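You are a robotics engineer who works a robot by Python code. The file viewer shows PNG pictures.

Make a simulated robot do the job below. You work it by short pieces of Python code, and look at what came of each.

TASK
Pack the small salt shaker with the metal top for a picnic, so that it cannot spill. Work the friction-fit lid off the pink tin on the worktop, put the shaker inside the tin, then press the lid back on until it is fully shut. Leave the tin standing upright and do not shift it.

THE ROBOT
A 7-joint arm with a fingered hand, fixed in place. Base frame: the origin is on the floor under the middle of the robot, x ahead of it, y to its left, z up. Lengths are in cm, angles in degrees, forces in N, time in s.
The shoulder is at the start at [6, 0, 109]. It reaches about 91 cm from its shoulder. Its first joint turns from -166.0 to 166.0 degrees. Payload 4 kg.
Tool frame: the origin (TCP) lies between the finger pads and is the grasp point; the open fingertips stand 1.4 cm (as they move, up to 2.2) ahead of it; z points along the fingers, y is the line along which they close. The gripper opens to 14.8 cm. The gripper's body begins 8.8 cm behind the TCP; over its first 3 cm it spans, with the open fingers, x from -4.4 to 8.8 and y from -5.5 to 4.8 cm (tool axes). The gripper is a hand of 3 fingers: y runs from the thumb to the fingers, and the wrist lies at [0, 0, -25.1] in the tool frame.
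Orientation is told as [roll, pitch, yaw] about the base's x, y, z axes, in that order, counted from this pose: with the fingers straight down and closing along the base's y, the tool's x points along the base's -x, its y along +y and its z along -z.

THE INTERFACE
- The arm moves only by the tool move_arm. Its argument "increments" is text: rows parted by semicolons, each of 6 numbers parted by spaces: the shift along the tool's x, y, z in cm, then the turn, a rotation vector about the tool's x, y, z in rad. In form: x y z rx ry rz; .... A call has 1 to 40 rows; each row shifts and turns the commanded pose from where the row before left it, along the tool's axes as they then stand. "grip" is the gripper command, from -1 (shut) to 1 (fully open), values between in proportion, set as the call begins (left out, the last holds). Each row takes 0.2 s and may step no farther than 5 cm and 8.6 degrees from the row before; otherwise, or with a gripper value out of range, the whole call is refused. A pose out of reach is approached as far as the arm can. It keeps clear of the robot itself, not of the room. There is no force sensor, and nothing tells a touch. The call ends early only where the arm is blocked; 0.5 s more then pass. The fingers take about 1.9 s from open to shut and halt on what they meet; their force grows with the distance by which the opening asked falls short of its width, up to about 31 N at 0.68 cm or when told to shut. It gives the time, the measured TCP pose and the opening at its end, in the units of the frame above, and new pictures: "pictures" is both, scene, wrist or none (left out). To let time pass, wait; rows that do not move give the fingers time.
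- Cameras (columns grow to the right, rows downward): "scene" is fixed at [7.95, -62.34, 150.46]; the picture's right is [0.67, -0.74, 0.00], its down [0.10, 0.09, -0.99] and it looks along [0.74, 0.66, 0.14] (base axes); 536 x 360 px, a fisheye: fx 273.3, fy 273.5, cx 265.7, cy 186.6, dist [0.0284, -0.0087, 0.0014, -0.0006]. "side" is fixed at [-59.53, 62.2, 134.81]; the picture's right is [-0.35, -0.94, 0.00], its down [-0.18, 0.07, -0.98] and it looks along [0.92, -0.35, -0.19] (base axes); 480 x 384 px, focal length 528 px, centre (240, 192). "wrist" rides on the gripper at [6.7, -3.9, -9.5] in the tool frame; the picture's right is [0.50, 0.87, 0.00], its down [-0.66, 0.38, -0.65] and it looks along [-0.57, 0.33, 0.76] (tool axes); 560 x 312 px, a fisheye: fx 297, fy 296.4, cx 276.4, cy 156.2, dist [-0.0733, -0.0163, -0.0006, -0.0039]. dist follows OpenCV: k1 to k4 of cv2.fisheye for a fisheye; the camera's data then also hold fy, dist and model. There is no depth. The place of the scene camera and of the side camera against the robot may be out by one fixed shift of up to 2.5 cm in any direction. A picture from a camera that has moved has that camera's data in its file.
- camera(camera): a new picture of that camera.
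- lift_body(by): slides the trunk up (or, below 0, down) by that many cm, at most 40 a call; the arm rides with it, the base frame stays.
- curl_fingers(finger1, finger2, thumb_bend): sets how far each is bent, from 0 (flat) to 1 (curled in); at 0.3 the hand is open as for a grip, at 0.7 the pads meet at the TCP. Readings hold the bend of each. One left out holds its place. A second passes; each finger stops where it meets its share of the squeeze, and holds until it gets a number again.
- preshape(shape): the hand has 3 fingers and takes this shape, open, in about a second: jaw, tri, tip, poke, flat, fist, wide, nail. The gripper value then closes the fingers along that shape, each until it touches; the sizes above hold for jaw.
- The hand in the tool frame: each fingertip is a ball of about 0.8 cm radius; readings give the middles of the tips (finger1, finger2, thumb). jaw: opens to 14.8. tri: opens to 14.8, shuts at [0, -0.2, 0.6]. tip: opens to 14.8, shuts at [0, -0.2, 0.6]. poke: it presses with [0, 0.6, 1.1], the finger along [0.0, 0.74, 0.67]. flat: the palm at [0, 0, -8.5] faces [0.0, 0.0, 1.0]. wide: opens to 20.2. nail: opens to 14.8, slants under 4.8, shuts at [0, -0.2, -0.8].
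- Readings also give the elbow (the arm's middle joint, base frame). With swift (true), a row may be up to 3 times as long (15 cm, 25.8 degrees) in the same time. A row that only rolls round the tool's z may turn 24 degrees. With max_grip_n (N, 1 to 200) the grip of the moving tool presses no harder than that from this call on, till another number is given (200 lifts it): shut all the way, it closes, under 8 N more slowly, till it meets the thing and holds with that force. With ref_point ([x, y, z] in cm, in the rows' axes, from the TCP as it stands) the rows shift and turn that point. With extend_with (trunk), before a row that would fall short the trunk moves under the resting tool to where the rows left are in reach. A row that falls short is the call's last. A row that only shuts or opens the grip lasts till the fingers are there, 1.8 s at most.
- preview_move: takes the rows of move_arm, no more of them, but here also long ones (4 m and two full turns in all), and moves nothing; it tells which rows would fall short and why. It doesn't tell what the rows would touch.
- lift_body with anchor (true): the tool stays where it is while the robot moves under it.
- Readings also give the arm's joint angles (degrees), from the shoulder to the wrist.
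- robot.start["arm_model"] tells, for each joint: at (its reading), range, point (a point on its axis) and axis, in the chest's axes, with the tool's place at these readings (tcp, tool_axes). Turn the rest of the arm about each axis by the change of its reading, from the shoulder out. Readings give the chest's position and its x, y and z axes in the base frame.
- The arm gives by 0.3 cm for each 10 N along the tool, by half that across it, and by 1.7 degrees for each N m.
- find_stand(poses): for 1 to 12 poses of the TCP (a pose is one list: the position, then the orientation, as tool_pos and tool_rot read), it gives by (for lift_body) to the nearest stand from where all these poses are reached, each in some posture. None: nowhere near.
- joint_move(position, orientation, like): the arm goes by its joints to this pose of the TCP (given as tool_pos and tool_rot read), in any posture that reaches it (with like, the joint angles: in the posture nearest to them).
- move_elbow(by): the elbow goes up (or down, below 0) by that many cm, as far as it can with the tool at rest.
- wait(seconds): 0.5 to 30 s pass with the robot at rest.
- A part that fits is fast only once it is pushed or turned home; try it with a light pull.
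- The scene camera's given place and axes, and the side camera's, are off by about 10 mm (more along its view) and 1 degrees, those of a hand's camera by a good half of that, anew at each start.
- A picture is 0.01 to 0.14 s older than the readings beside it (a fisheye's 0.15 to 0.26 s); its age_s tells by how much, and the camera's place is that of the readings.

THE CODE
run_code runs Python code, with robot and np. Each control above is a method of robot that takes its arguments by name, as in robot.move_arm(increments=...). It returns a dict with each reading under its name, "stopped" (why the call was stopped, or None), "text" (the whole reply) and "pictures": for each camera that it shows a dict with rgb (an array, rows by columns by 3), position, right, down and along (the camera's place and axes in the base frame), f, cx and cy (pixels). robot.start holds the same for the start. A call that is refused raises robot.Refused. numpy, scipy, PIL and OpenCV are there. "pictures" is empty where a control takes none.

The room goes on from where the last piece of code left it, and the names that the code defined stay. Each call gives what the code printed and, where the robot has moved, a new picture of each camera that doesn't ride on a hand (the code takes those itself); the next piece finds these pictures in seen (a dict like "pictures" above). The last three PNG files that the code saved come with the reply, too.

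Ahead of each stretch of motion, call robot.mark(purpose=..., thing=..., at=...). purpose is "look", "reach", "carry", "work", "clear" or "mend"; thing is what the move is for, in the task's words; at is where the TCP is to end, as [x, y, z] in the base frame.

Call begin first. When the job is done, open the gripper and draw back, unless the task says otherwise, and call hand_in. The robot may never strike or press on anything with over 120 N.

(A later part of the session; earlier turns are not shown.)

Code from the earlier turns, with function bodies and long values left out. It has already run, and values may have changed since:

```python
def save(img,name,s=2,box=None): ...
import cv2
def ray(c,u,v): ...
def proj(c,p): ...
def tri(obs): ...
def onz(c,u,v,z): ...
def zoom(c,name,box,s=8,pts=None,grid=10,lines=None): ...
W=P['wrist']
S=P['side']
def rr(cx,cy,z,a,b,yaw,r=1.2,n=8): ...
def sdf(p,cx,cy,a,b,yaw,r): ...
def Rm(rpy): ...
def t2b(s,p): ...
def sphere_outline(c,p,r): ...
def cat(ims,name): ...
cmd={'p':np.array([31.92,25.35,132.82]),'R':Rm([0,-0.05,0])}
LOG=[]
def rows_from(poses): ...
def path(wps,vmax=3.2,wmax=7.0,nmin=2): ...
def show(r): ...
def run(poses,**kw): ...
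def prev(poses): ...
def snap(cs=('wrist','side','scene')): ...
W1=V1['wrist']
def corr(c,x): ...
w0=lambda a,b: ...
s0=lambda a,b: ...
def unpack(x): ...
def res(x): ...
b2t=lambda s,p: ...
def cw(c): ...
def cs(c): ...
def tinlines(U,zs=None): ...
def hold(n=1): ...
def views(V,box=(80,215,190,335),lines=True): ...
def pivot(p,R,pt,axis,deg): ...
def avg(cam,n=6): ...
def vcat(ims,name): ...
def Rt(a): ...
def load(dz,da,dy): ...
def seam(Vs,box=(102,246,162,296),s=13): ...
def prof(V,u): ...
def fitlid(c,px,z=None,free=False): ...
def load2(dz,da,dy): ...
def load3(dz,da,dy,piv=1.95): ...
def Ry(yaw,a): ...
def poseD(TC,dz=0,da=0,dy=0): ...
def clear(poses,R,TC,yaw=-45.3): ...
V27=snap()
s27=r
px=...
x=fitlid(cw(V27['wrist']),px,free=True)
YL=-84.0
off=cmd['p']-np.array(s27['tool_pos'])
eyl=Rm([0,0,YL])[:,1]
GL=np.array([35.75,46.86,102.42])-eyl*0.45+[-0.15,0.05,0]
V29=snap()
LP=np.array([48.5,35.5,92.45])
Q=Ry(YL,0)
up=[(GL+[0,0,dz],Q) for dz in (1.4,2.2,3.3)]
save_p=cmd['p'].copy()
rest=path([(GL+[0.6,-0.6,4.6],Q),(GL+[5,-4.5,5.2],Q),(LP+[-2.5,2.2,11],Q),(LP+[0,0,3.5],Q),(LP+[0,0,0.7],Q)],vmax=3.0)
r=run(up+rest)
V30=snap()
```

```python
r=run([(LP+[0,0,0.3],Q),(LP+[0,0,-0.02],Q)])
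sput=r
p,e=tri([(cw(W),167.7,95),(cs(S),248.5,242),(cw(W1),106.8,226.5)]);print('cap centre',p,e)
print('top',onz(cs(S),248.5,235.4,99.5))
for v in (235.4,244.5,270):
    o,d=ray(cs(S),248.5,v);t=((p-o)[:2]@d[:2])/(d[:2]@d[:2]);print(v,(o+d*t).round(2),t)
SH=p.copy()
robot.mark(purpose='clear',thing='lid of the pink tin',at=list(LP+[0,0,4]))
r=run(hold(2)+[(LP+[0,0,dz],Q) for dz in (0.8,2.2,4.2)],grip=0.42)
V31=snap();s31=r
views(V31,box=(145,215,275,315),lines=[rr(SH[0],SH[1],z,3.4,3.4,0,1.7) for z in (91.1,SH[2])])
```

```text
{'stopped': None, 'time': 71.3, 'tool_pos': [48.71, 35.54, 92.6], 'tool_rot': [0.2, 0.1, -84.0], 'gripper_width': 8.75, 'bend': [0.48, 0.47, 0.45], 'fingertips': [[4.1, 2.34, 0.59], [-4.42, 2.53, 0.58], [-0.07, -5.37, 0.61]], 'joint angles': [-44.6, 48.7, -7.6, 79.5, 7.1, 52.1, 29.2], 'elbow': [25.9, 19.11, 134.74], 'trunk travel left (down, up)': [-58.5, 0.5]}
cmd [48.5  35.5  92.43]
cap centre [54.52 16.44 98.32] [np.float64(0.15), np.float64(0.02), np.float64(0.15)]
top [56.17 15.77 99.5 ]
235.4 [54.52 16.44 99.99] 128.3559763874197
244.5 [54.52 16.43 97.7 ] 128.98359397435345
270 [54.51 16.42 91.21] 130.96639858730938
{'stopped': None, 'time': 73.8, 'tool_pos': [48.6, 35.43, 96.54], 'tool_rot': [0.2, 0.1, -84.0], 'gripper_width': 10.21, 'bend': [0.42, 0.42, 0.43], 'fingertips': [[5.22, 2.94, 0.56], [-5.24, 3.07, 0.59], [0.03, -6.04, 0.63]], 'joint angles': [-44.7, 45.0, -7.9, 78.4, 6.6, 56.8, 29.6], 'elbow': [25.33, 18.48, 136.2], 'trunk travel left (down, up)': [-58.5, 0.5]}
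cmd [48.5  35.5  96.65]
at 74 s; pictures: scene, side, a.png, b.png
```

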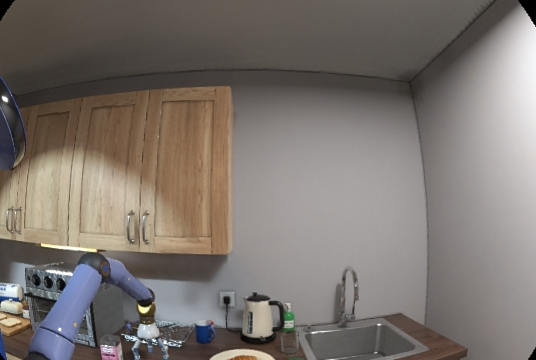

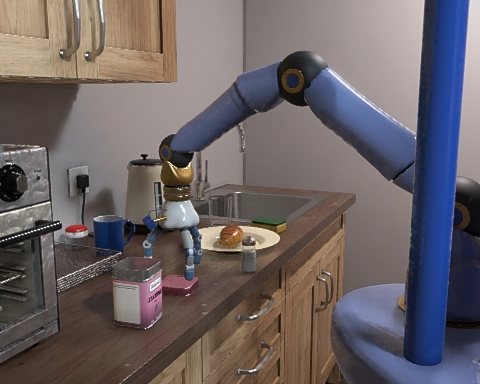

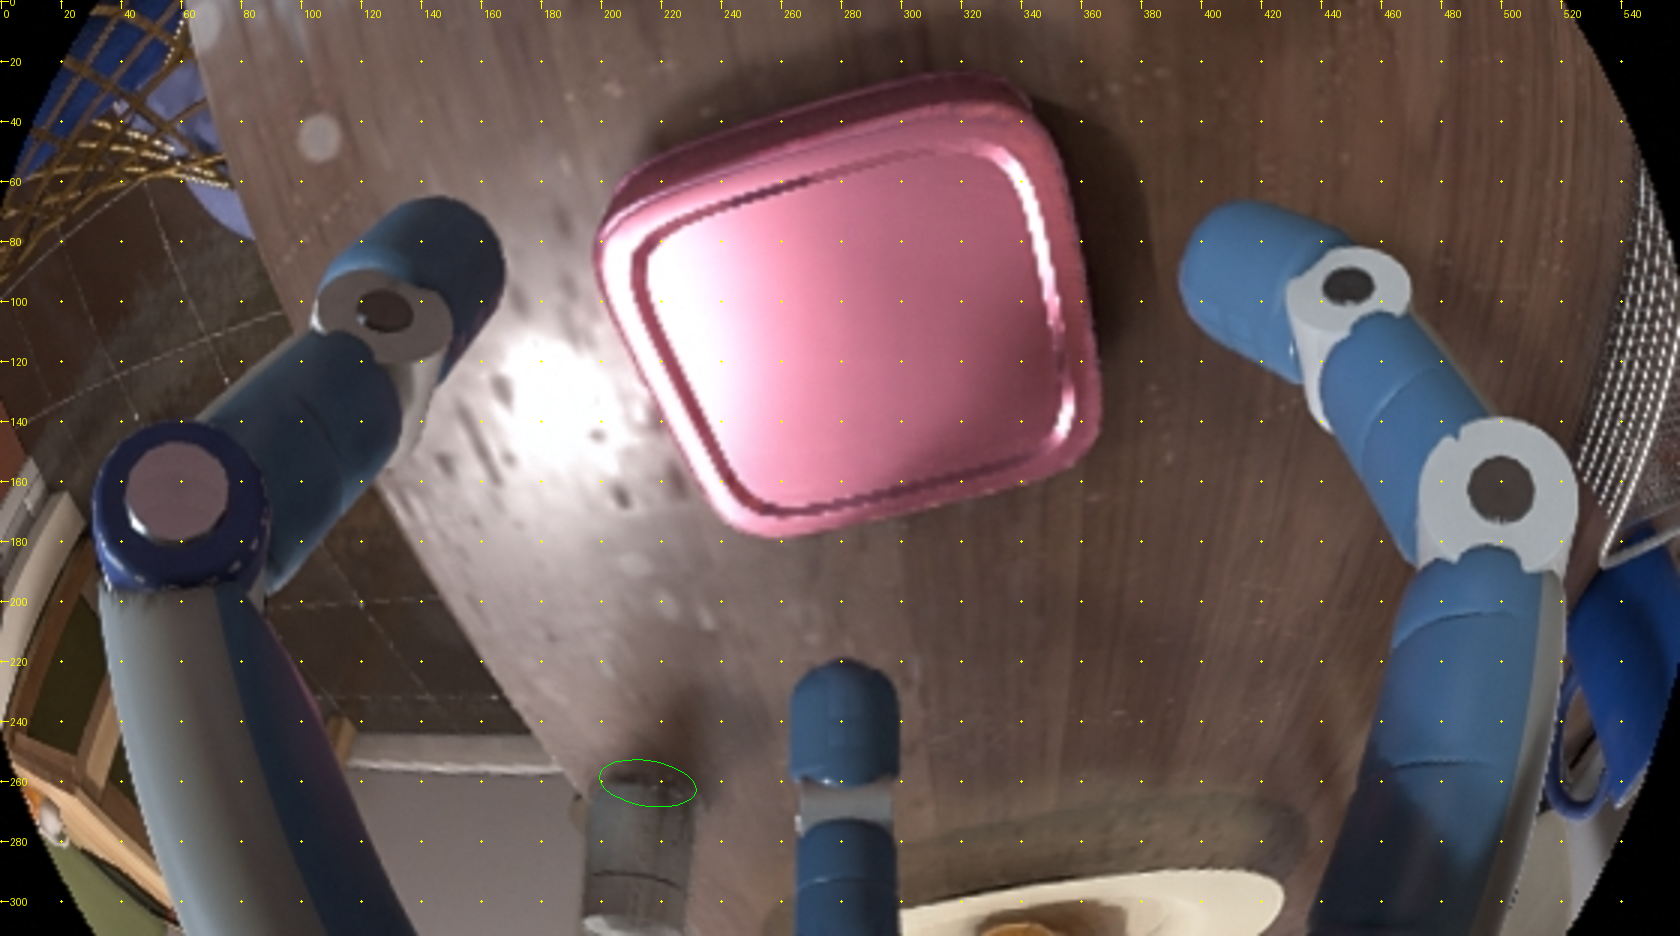

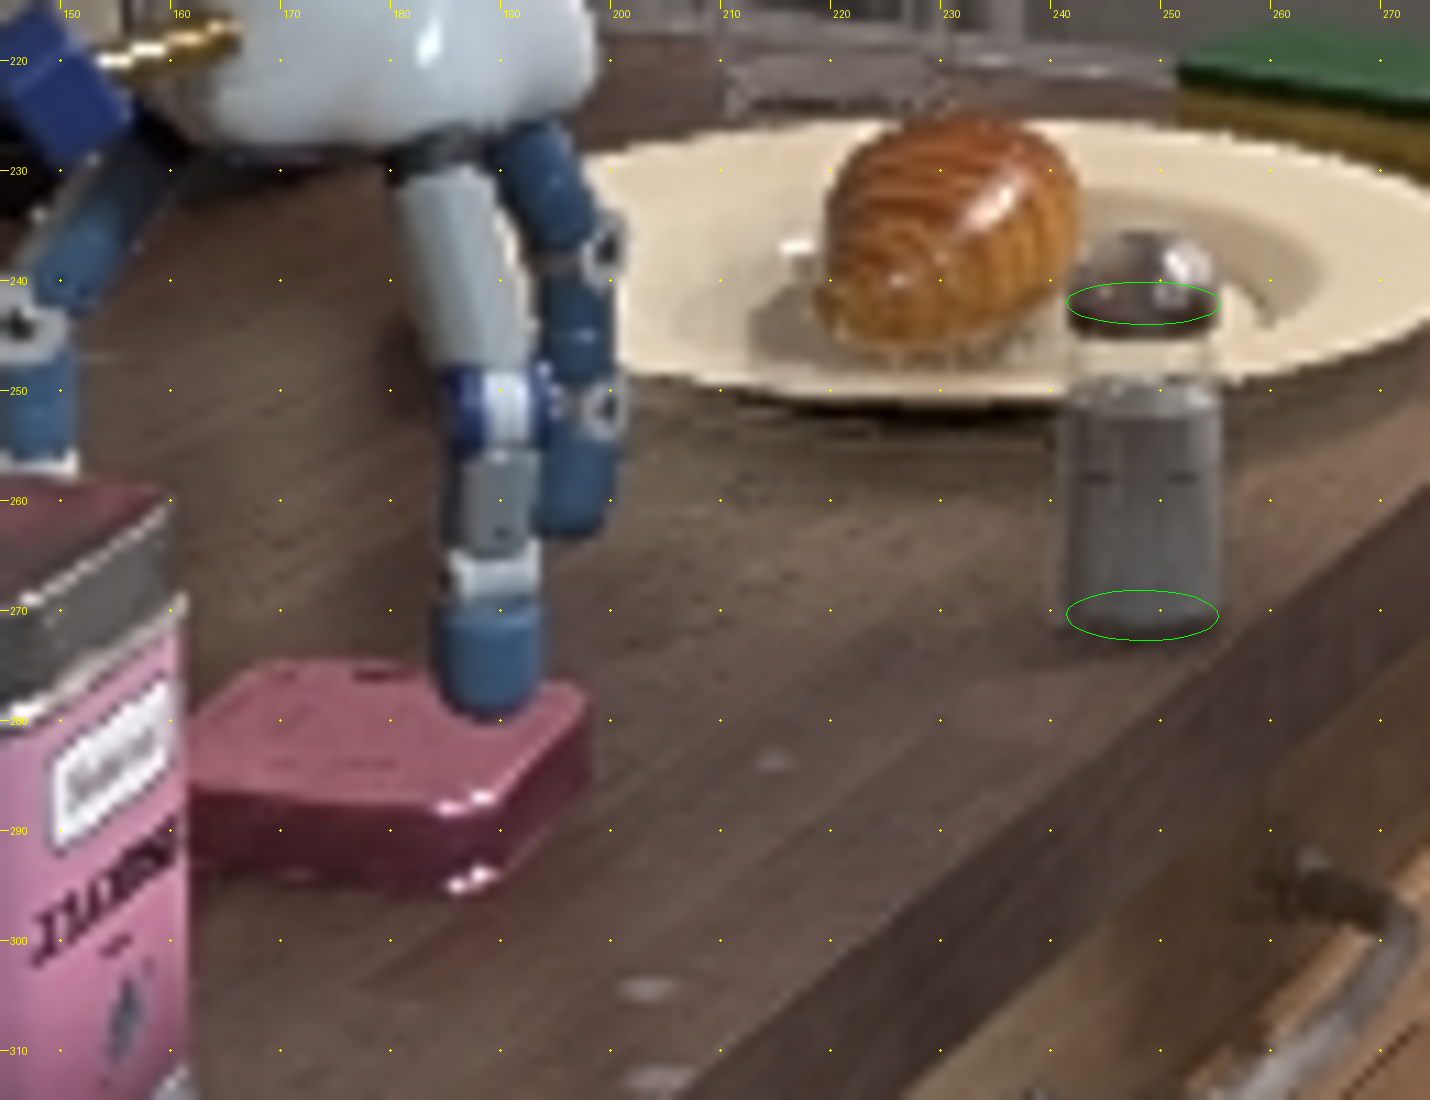

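```python
robot.mark(purpose='reach',thing='salt shaker',at=[54.4,16.45,99.3])
r=robot.preshape(shape='flat');LOG.append(r);show(r);print(r['text'])
V32=snap();s32=r
views(V32,box=(145,200,275,315),lines=[])
```

```text
{'stopped': None, 'time': 74.7, 'tool_pos': [48.6, 35.43, 96.51], 'tool_rot': [0.1, 0.1, -84.0], 'gripper_width': 0.0, 'bend': [0.58, 0.59, 0.77], 'fingertips': [[1.73, 1.55, 1.51], [-1.81, 1.01, 1.48], [0.02, 2.96, -0.85]], 'joint angles': [-44.7, 45.0, -7.9, 78.3, 6.6, 56.9, 29.6], 'elbow': [25.33, 18.48, 136.2], 'trunk travel left (down, up)': [-58.5, 0.5]}
time: 74.7
tool_pos: [48.6, 35.43, 96.51]
tool_rot: [0.1, 0.1, -84.0]
gripper_width: 0.0
shape: flat
bend: [0.58, 0.59, 0.77]
fingertips: [[1.73, 1.55, 1.51], [-1.81, 1.01, 1.48], [0.02, 2.96, -0.85]]
joint angles: [-44.7, 45.0, -7.9, 78.3, 6.6, 56.9, 29.6]
elbow: [25.33, 18.48, 136.2]
trunk travel left (down, up): [-58.5, 0.5]
chest position: [0.07, 0.01, 114.95]
chest axes: [[1.0, 0.0, -0.0001], [0.0, 1.0, -0.0002], [0.0001, 0.0002, 1.0]]
at 75 s; pictures: scene, side, a.png, b.png
```

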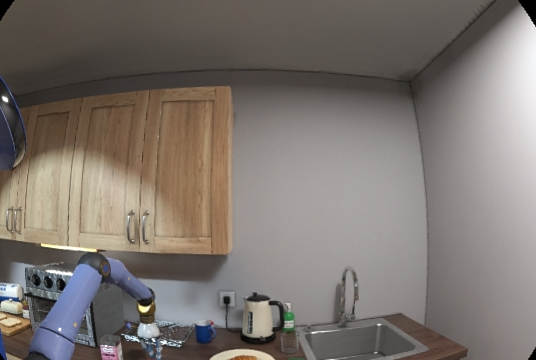

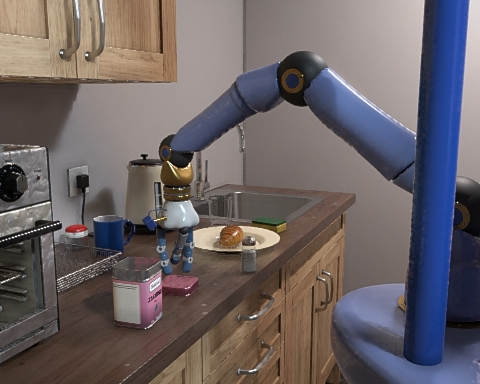

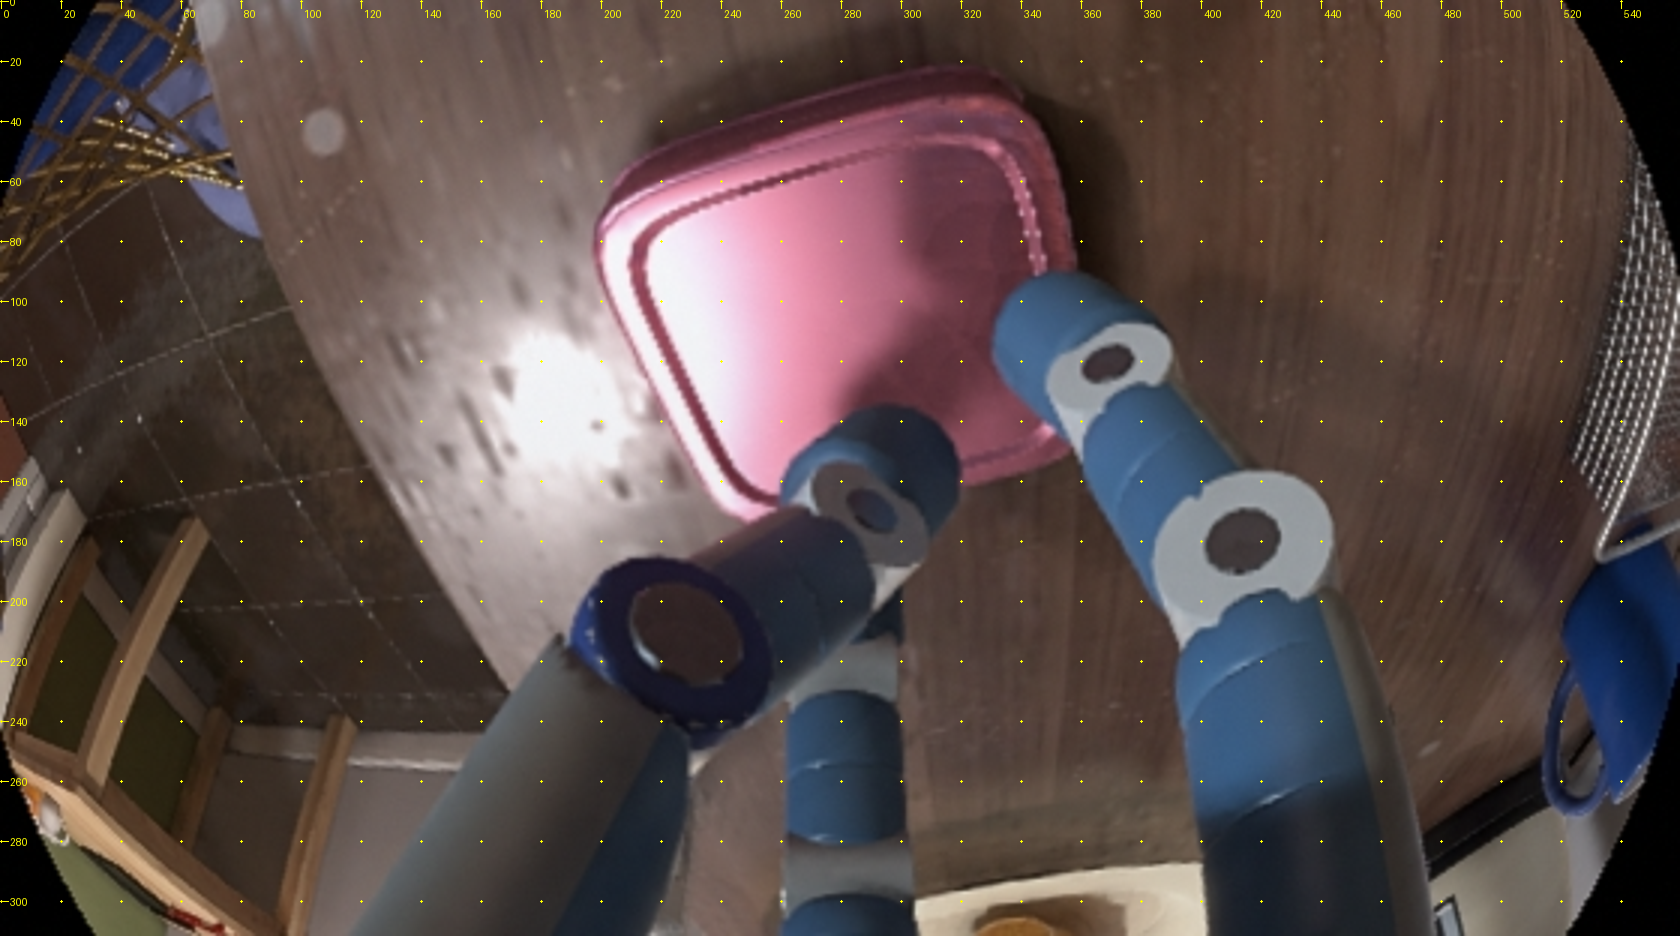

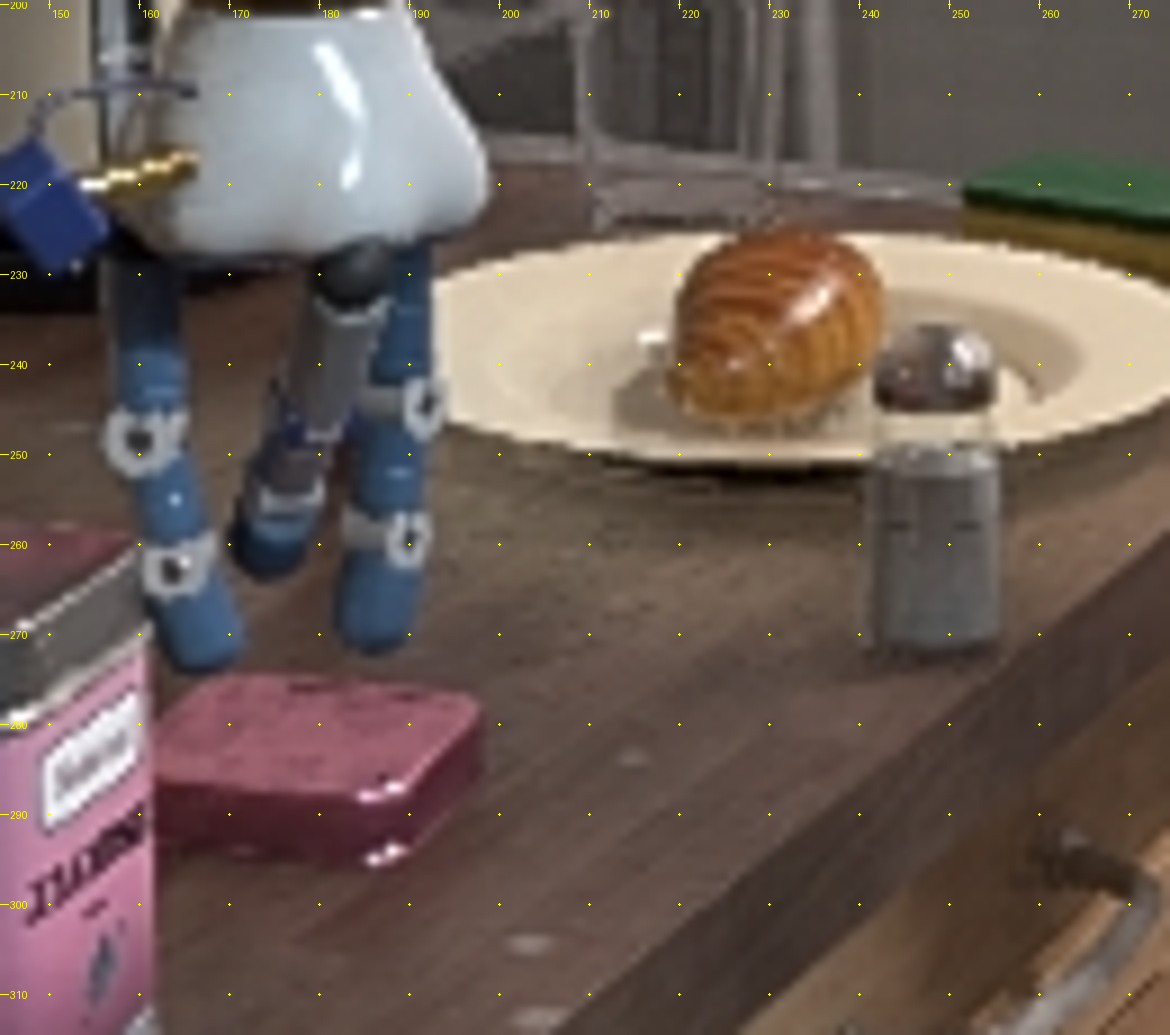

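```python
robot.mark(purpose='reach',thing='salt shaker',at=[54.35,16.45,98.9])
r=robot.preshape(shape='jaw');LOG.append(r);show(r)
YS=-83.6;QS=Ry(YS,0)
r=run(path([([50,31,102.5],QS),([53.6,19.5,105],QS),([54.35,16.45,103.3],QS)]),grip=-0.05)
V33=snap();s33=r
views(V33,box=(205,170,295,285),lines=[rr(SH[0],SH[1],z,3.3,3.3,0,1.65) for z in (91.2,SH[2])]+[sphere_outline(cw(V33['wrist']),SH,1.65)])
```

```text
{'stopped': None, 'time': 75.6, 'tool_pos': [48.6, 35.43, 96.52], 'tool_rot': [0.1, 0.1, -84.0], 'gripper_width': 14.76, 'bend': [0.31, 0.33, 0.31], 'fingertips': [[6.84, 3.89, 0.68], [-6.62, 3.75, 0.8], [-0.02, -7.89, 0.79]], 'joint angles': [-44.7, 45.0, -7.9, 78.3, 6.6, 56.9, 29.6], 'elbow': [25.33, 18.48, 136.2], 'trunk travel left (down, up)': [-58.5, 0.5]}
{'stopped': None, 'time': 78.0, 'tool_pos': [54.47, 16.5, 103.33], 'tool_rot': [-0.2, 0.1, -83.5], 'gripper_width': 7.01, 'bend': [0.52, 0.51, 0.51], 'fingertips': [[3.71, 2.08, 0.59], [-3.61, 2.12, 0.63], [0.01, -4.28, 0.66]], 'joint angles': [-25.6, 33.0, -9.7, 87.0, 6.1, 60.5, 7.9], 'elbow': [25.56, 8.67, 141.26], 'trunk travel left (down, up)': [-58.5, 0.5]}
cmd [ 54.35  16.45 103.3 ]
at 78 s; pictures: scene, side, a.png, b.png
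```

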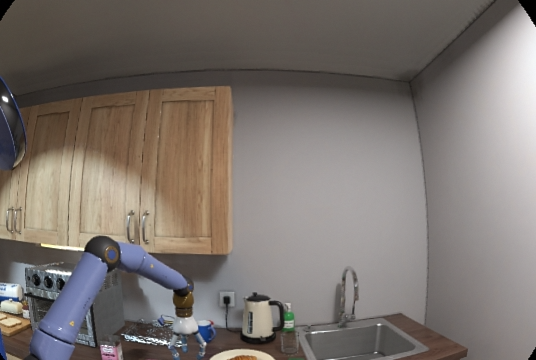

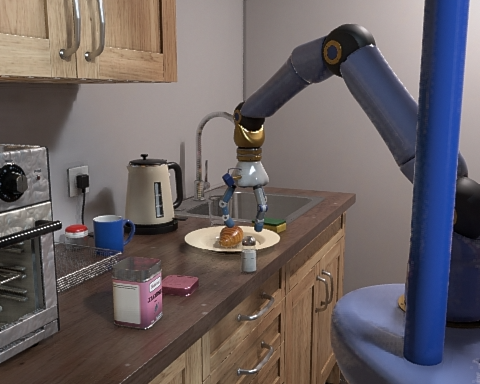

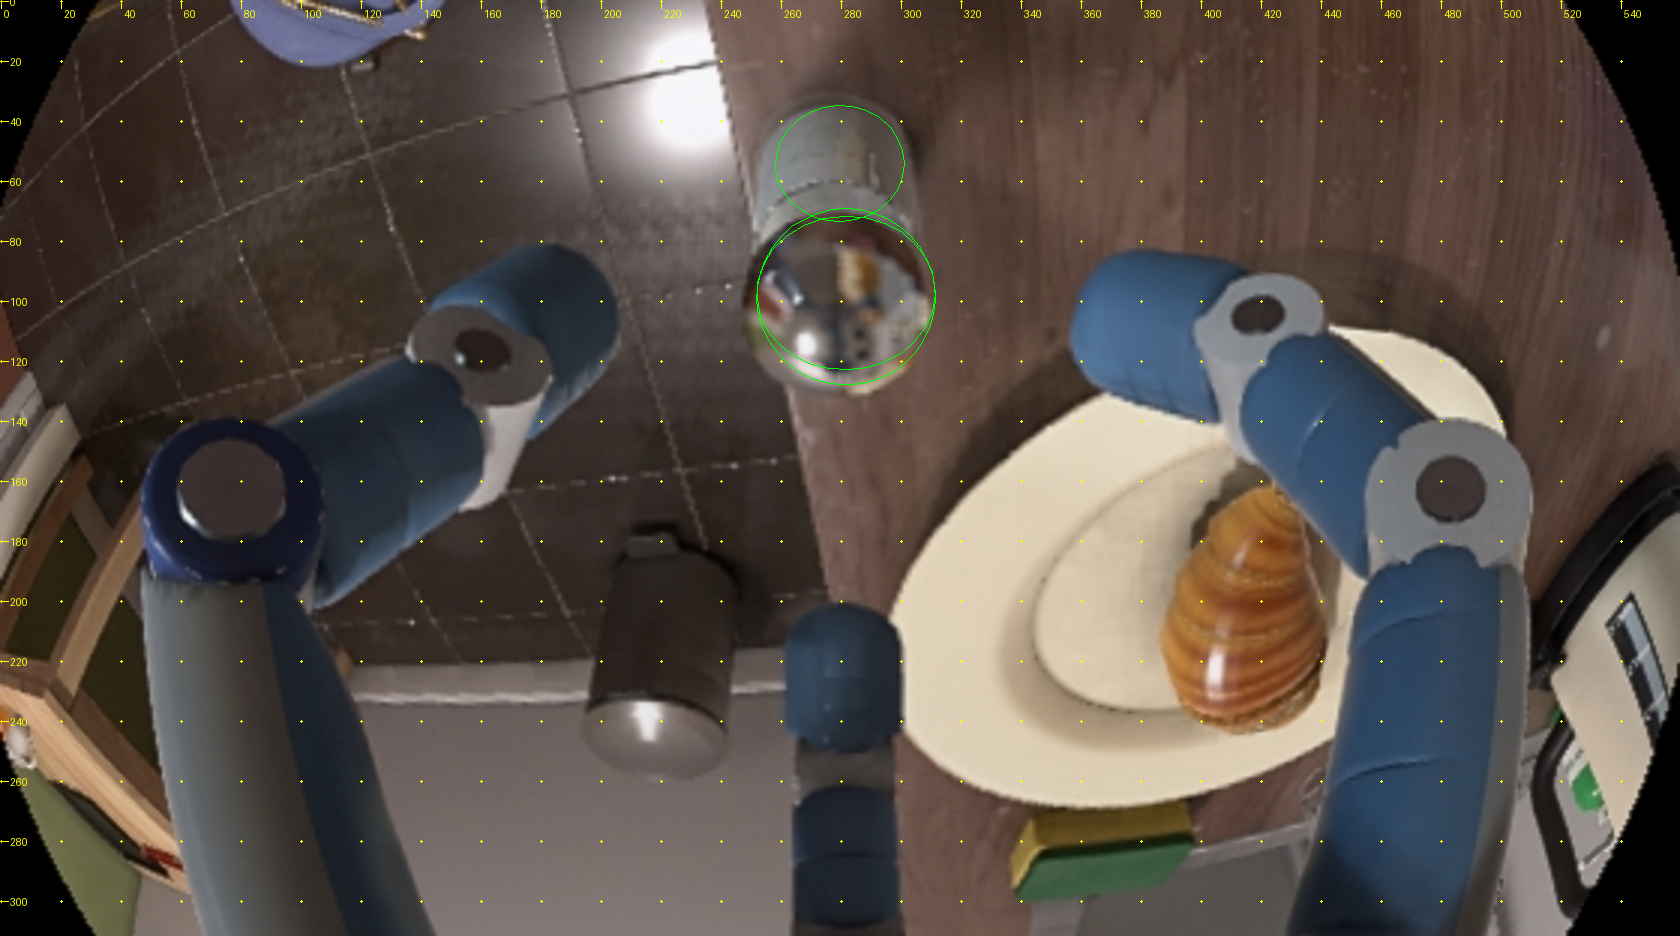

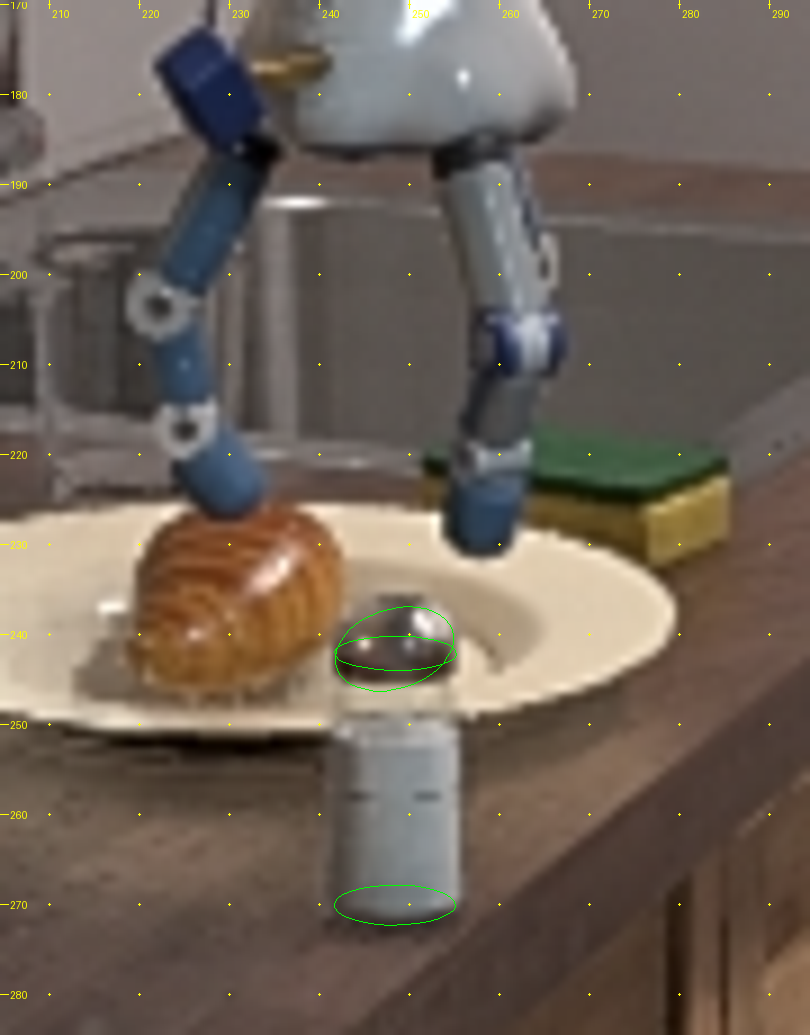

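```python
p,e=tri([(cw(V33['wrist']),278.7,100.7),(cs(S),248.5,242)]);print(p,e,b2t(s33,p))
d=b2t(s33,p)[0]
SG=cmd['p']+QS@np.array([d[0],d[1],0]);SG[2]=98.9;print(SG)
r=run(path([(SG,QS)],vmax=2),grip=-0.28)
V34=snap();s34=r
tips=t2b(r,np.array(r['fingertips'])-[0,0,0.4])
views(V34,box=(220,200,280,280),lines=[])
```

```text
[54.47 16.35 98.37] [np.float64(0.1), np.float64(0.1)] [[-0.16  0.    4.96]]
[54.37 16.29 98.9 ]
{'stopped': None, 'time': 79.5, 'tool_pos': [54.52, 16.22, 98.94], 'tool_rot': [-0.2, 0.0, -83.5], 'gripper_width': 5.19, 'bend': [0.56, 0.56, 0.56], 'fingertips': [[2.86, 1.74, 0.56], [-2.98, 1.72, 0.55], [0.0, -3.41, 0.58]], 'joint angles': [-25.0, 36.5, -9.2, 89.8, 6.6, 54.3, 7.3], 'elbow': [26.72, 9.3, 139.96], 'trunk travel left (down, up)': [-58.5, 0.5]}
cmd [54.37 16.29 98.9 ]
at 79 s; pictures: scene, side, a.png, b.png
```

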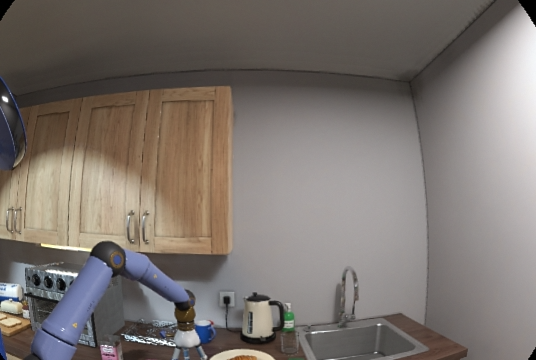

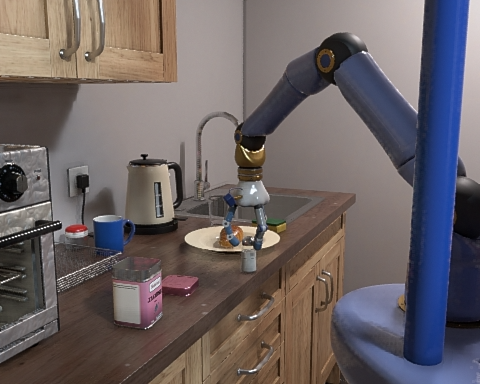

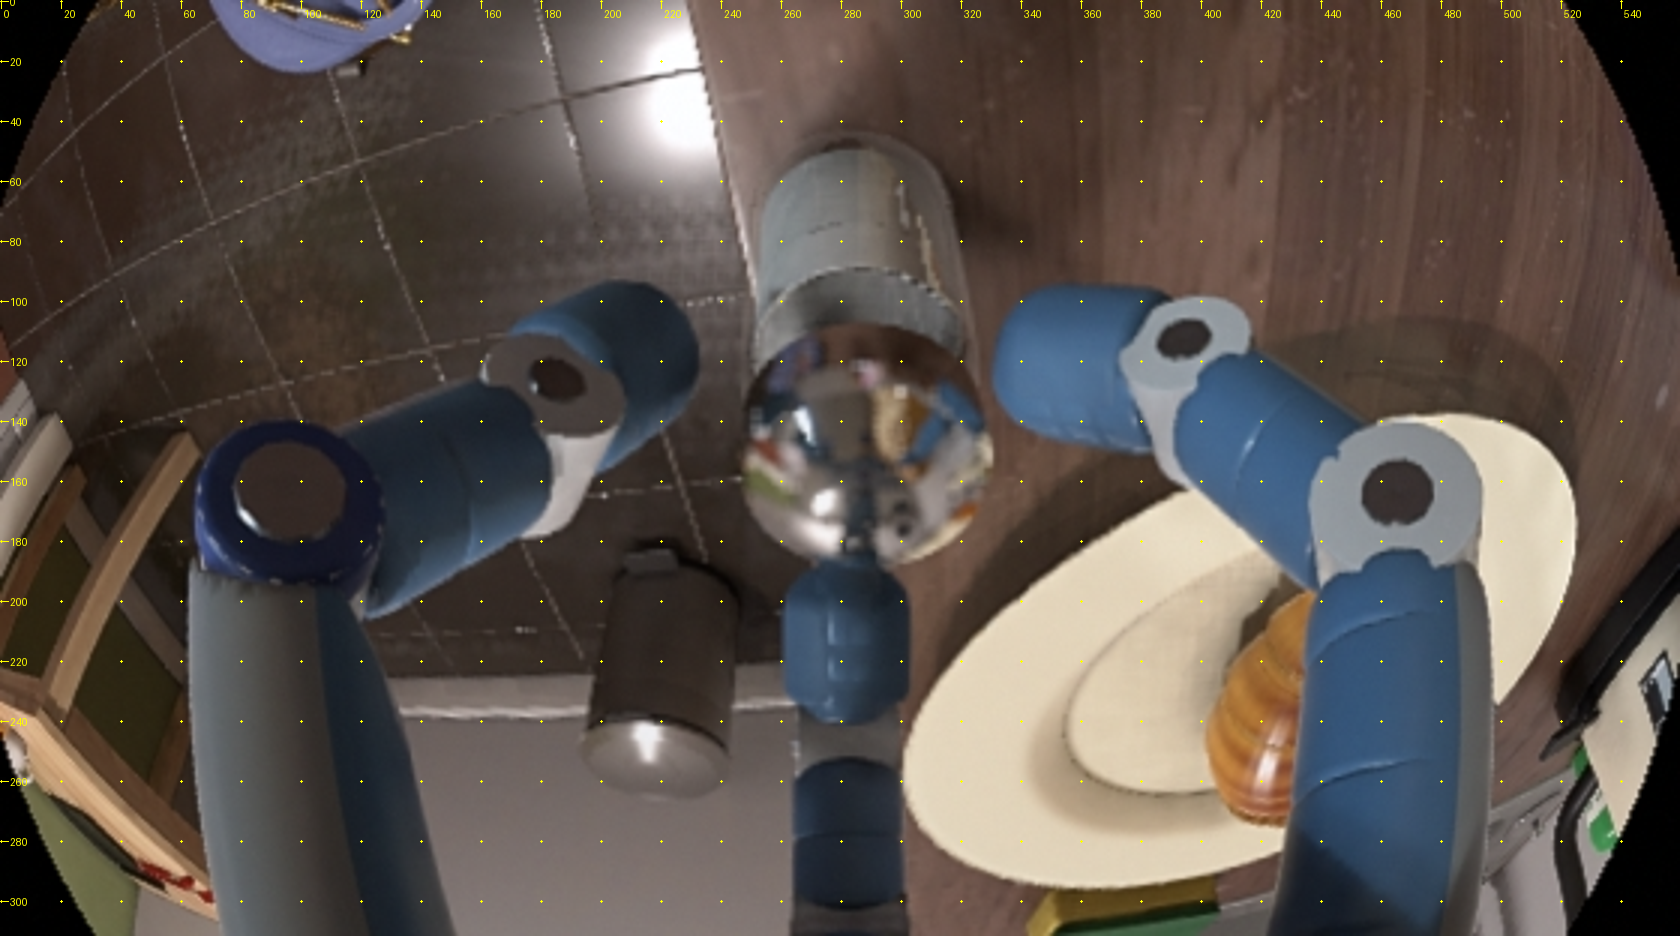

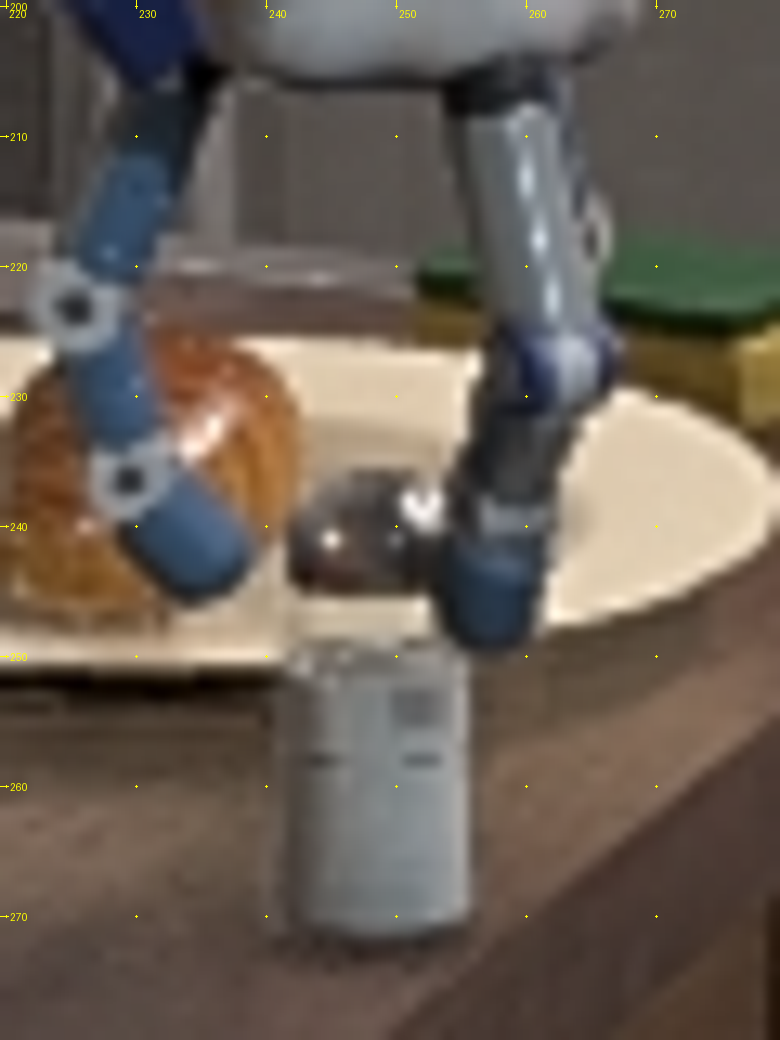

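```python
p,e=tri([(cw(V34['wrist']),289,148),(cs(S),248.5,242)]);d=b2t(s34,p)[0];print(p,e,d)
print(b2t(s34,onz(cw(V34['wrist']),289,148,98.4)))
SG2=cmd['p']+QS@np.array([0.14,0.24,0])+[0,0,0.3]
r=run([((cmd['p']+SG2)/2,QS),(SG2,QS)])
r=run(hold(4),grip=-1,max_grip_n=7)
V35=snap();s35=r
robot.mark(purpose='carry',thing='salt shaker',at=[35.3,46.8,101.6])
r=run([(SG2+[0,0,dz],QS) for dz in (0.3,0.8)])
V36=snap();s36=r
views(V36,box=(220,200,280,280),lines=[])
```

```text
[54.44 16.38 98.4 ] [np.float64(0.09), np.float64(0.09)] [ 0.17 -0.06  0.54]
[[ 0.06 -0.07  0.54]]
{'stopped': None, 'time': 80.2, 'tool_pos': [54.71, 16.45, 99.04], 'tool_rot': [-0.1, 0.0, -83.5], 'gripper_width': 5.32, 'bend': [0.56, 0.56, 0.56], 'fingertips': [[3.0, 1.75, 0.65], [-2.98, 1.72, 0.55], [0.0, -3.54, 0.64]], 'joint angles': [-25.0, 36.8, -9.2, 88.7, 6.5, 55.1, 7.4], 'elbow': [27.49, 9.31, 139.66], 'trunk travel left (down, up)': [-58.5, 0.5]}
cmd [54.59 16.46 99.2 ]
{'stopped': None, 'time': 82.2, 'tool_pos': [54.68, 16.43, 99.0], 'tool_rot': [-0.2, 0.0, -83.5], 'gripper_width': 2.88, 'bend': [0.62, 0.63, 0.62], 'fingertips': [[2.1, 1.2, 0.61], [-1.77, 1.02, 0.64], [0.06, -2.17, 0.71]], 'joint angles': [-25.0, 36.8, -9.2, 88.8, 6.6, 55.0, 7.4], 'elbow': [27.1, 9.08, 139.77], 'trunk travel left (down, up)': [-58.5, 0.5]}
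cmd [54.59 16.46 99.2 ]
{'stopped': None, 'time': 83.0, 'tool_pos': [54.84, 16.49, 99.8], 'tool_rot': [-0.2, 0.0, -83.5], 'gripper_width': 2.88, 'bend': [0.61, 0.63, 0.62], 'fingertips': [[2.1, 1.2, 0.61], [-1.77, 1.02, 0.64], [0.06, -2.17, 0.71]], 'joint angles': [-25.1, 36.2, -9.2, 88.3, 6.4, 56.2, 7.5], 'elbow': [26.87, 9.36, 139.68], 'trunk travel left (down, up)': [-58.5, 0.5]}
cmd [ 54.59  16.46 100.  ]
at 83 s; pictures: scene, side, a.png, b.png
```

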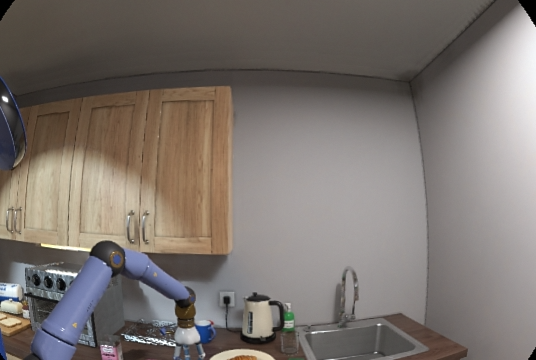

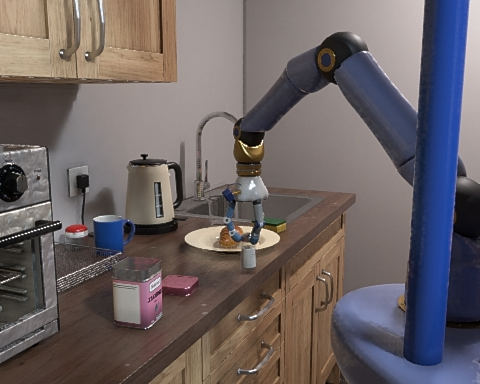

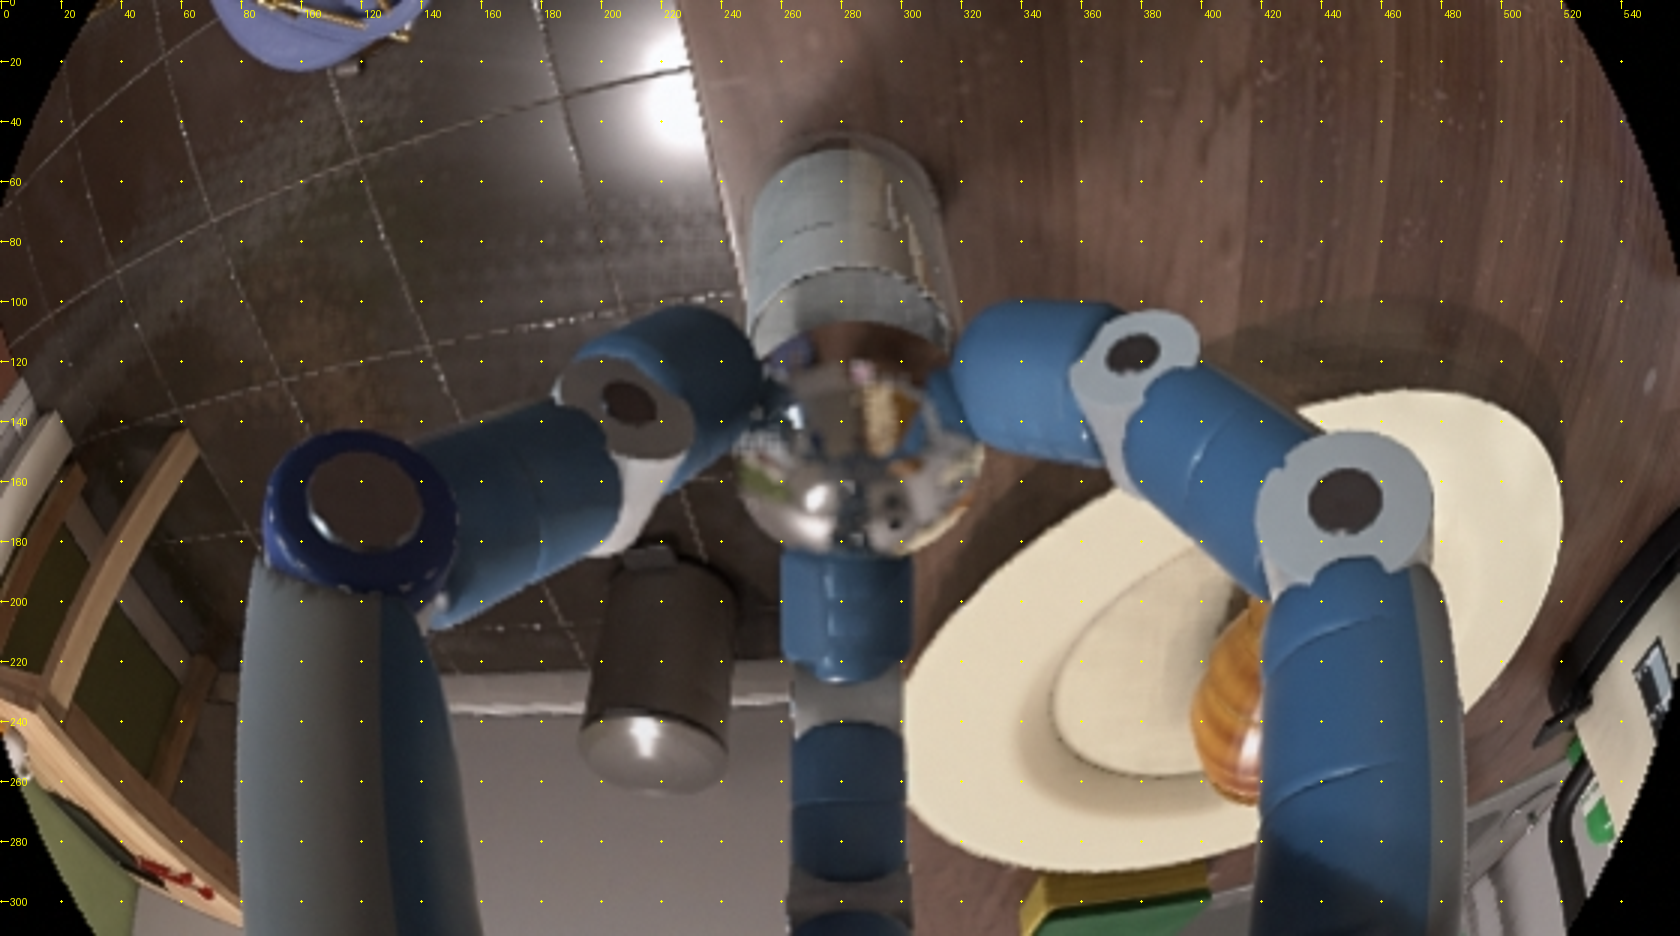

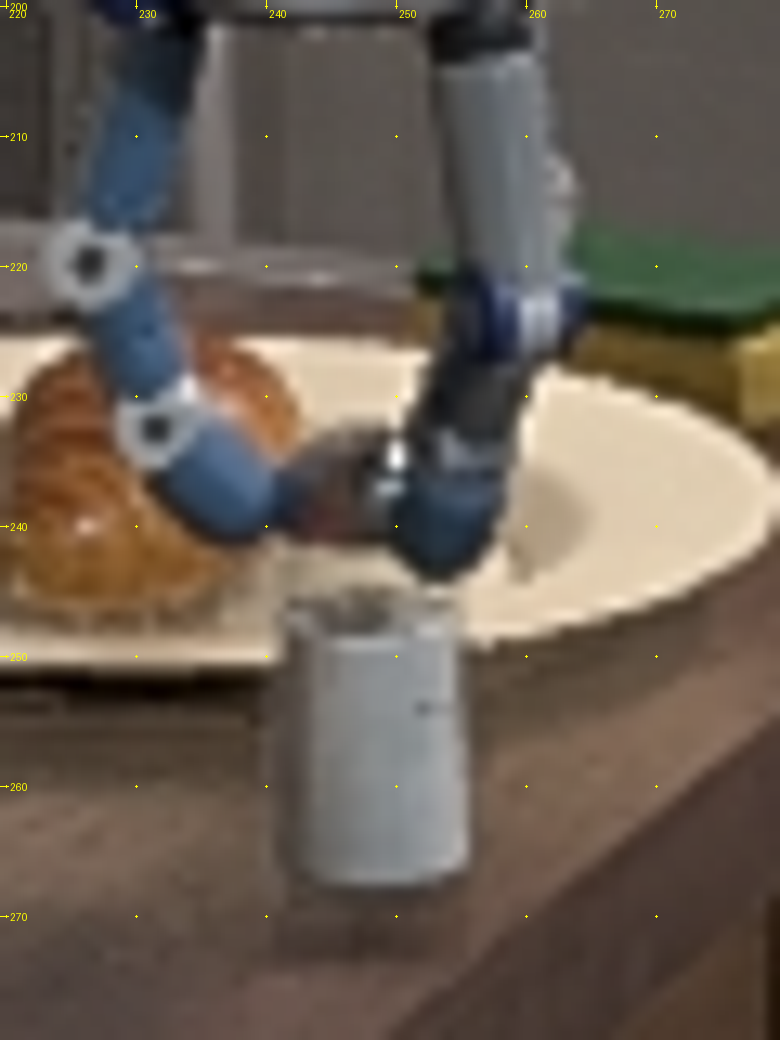

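```python
a=cv2.cvtColor(V35['wrist']['rgb'][95:175,255:315],cv2.COLOR_RGB2GRAY).astype('float32');b=cv2.cvtColor(V36['wrist']['rgb'][95:175,255:315],cv2.COLOR_RGB2GRAY).astype('float32')
print('slip px',cv2.phaseCorrelate(a,b))
TI=np.array([35.03,46.8,0])
robot.mark(purpose='carry',thing='salt shaker',at=[35.03,46.8,101.5])
poses=path([(SG2+[-0.3,0.6,5],QS),([50,24,111.5],QS),([40,39.5,114],QS),(TI+[0.3,-0.4,113.3],QS),(TI+[0,0,111.7],QS)],vmax=2.9)
print(len(poses))
r=run(poses)
V37=snap();s37=r
RIM=[rr(35.7,46.86,102.6,7.2,7.2,-38.6,1.3)]
views(V37,box=(95,170,185,335),lines=RIM)
```

```text
slip px ((-0.02354894606288127, 0.026439628008255056), 0.95983411749204)
18
{'stopped': None, 'time': 86.9, 'tool_pos': [34.96, 46.81, 111.49], 'tool_rot': [-0.1, -0.2, -83.5], 'gripper_width': 2.88, 'bend': [0.62, 0.63, 0.62], 'fingertips': [[2.1, 1.2, 0.61], [-1.77, 1.02, 0.64], [0.06, -2.17, 0.71]], 'joint angles': [-60.5, 36.1, -4.1, 66.3, 2.4, 77.9, 50.2], 'elbow': [17.41, 19.46, 140.15], 'trunk travel left (down, up)': [-58.5, 0.5]}
cmd [ 35.03  46.8  111.7 ]
at 87 s; pictures: scene, side, a.png, b.png
```

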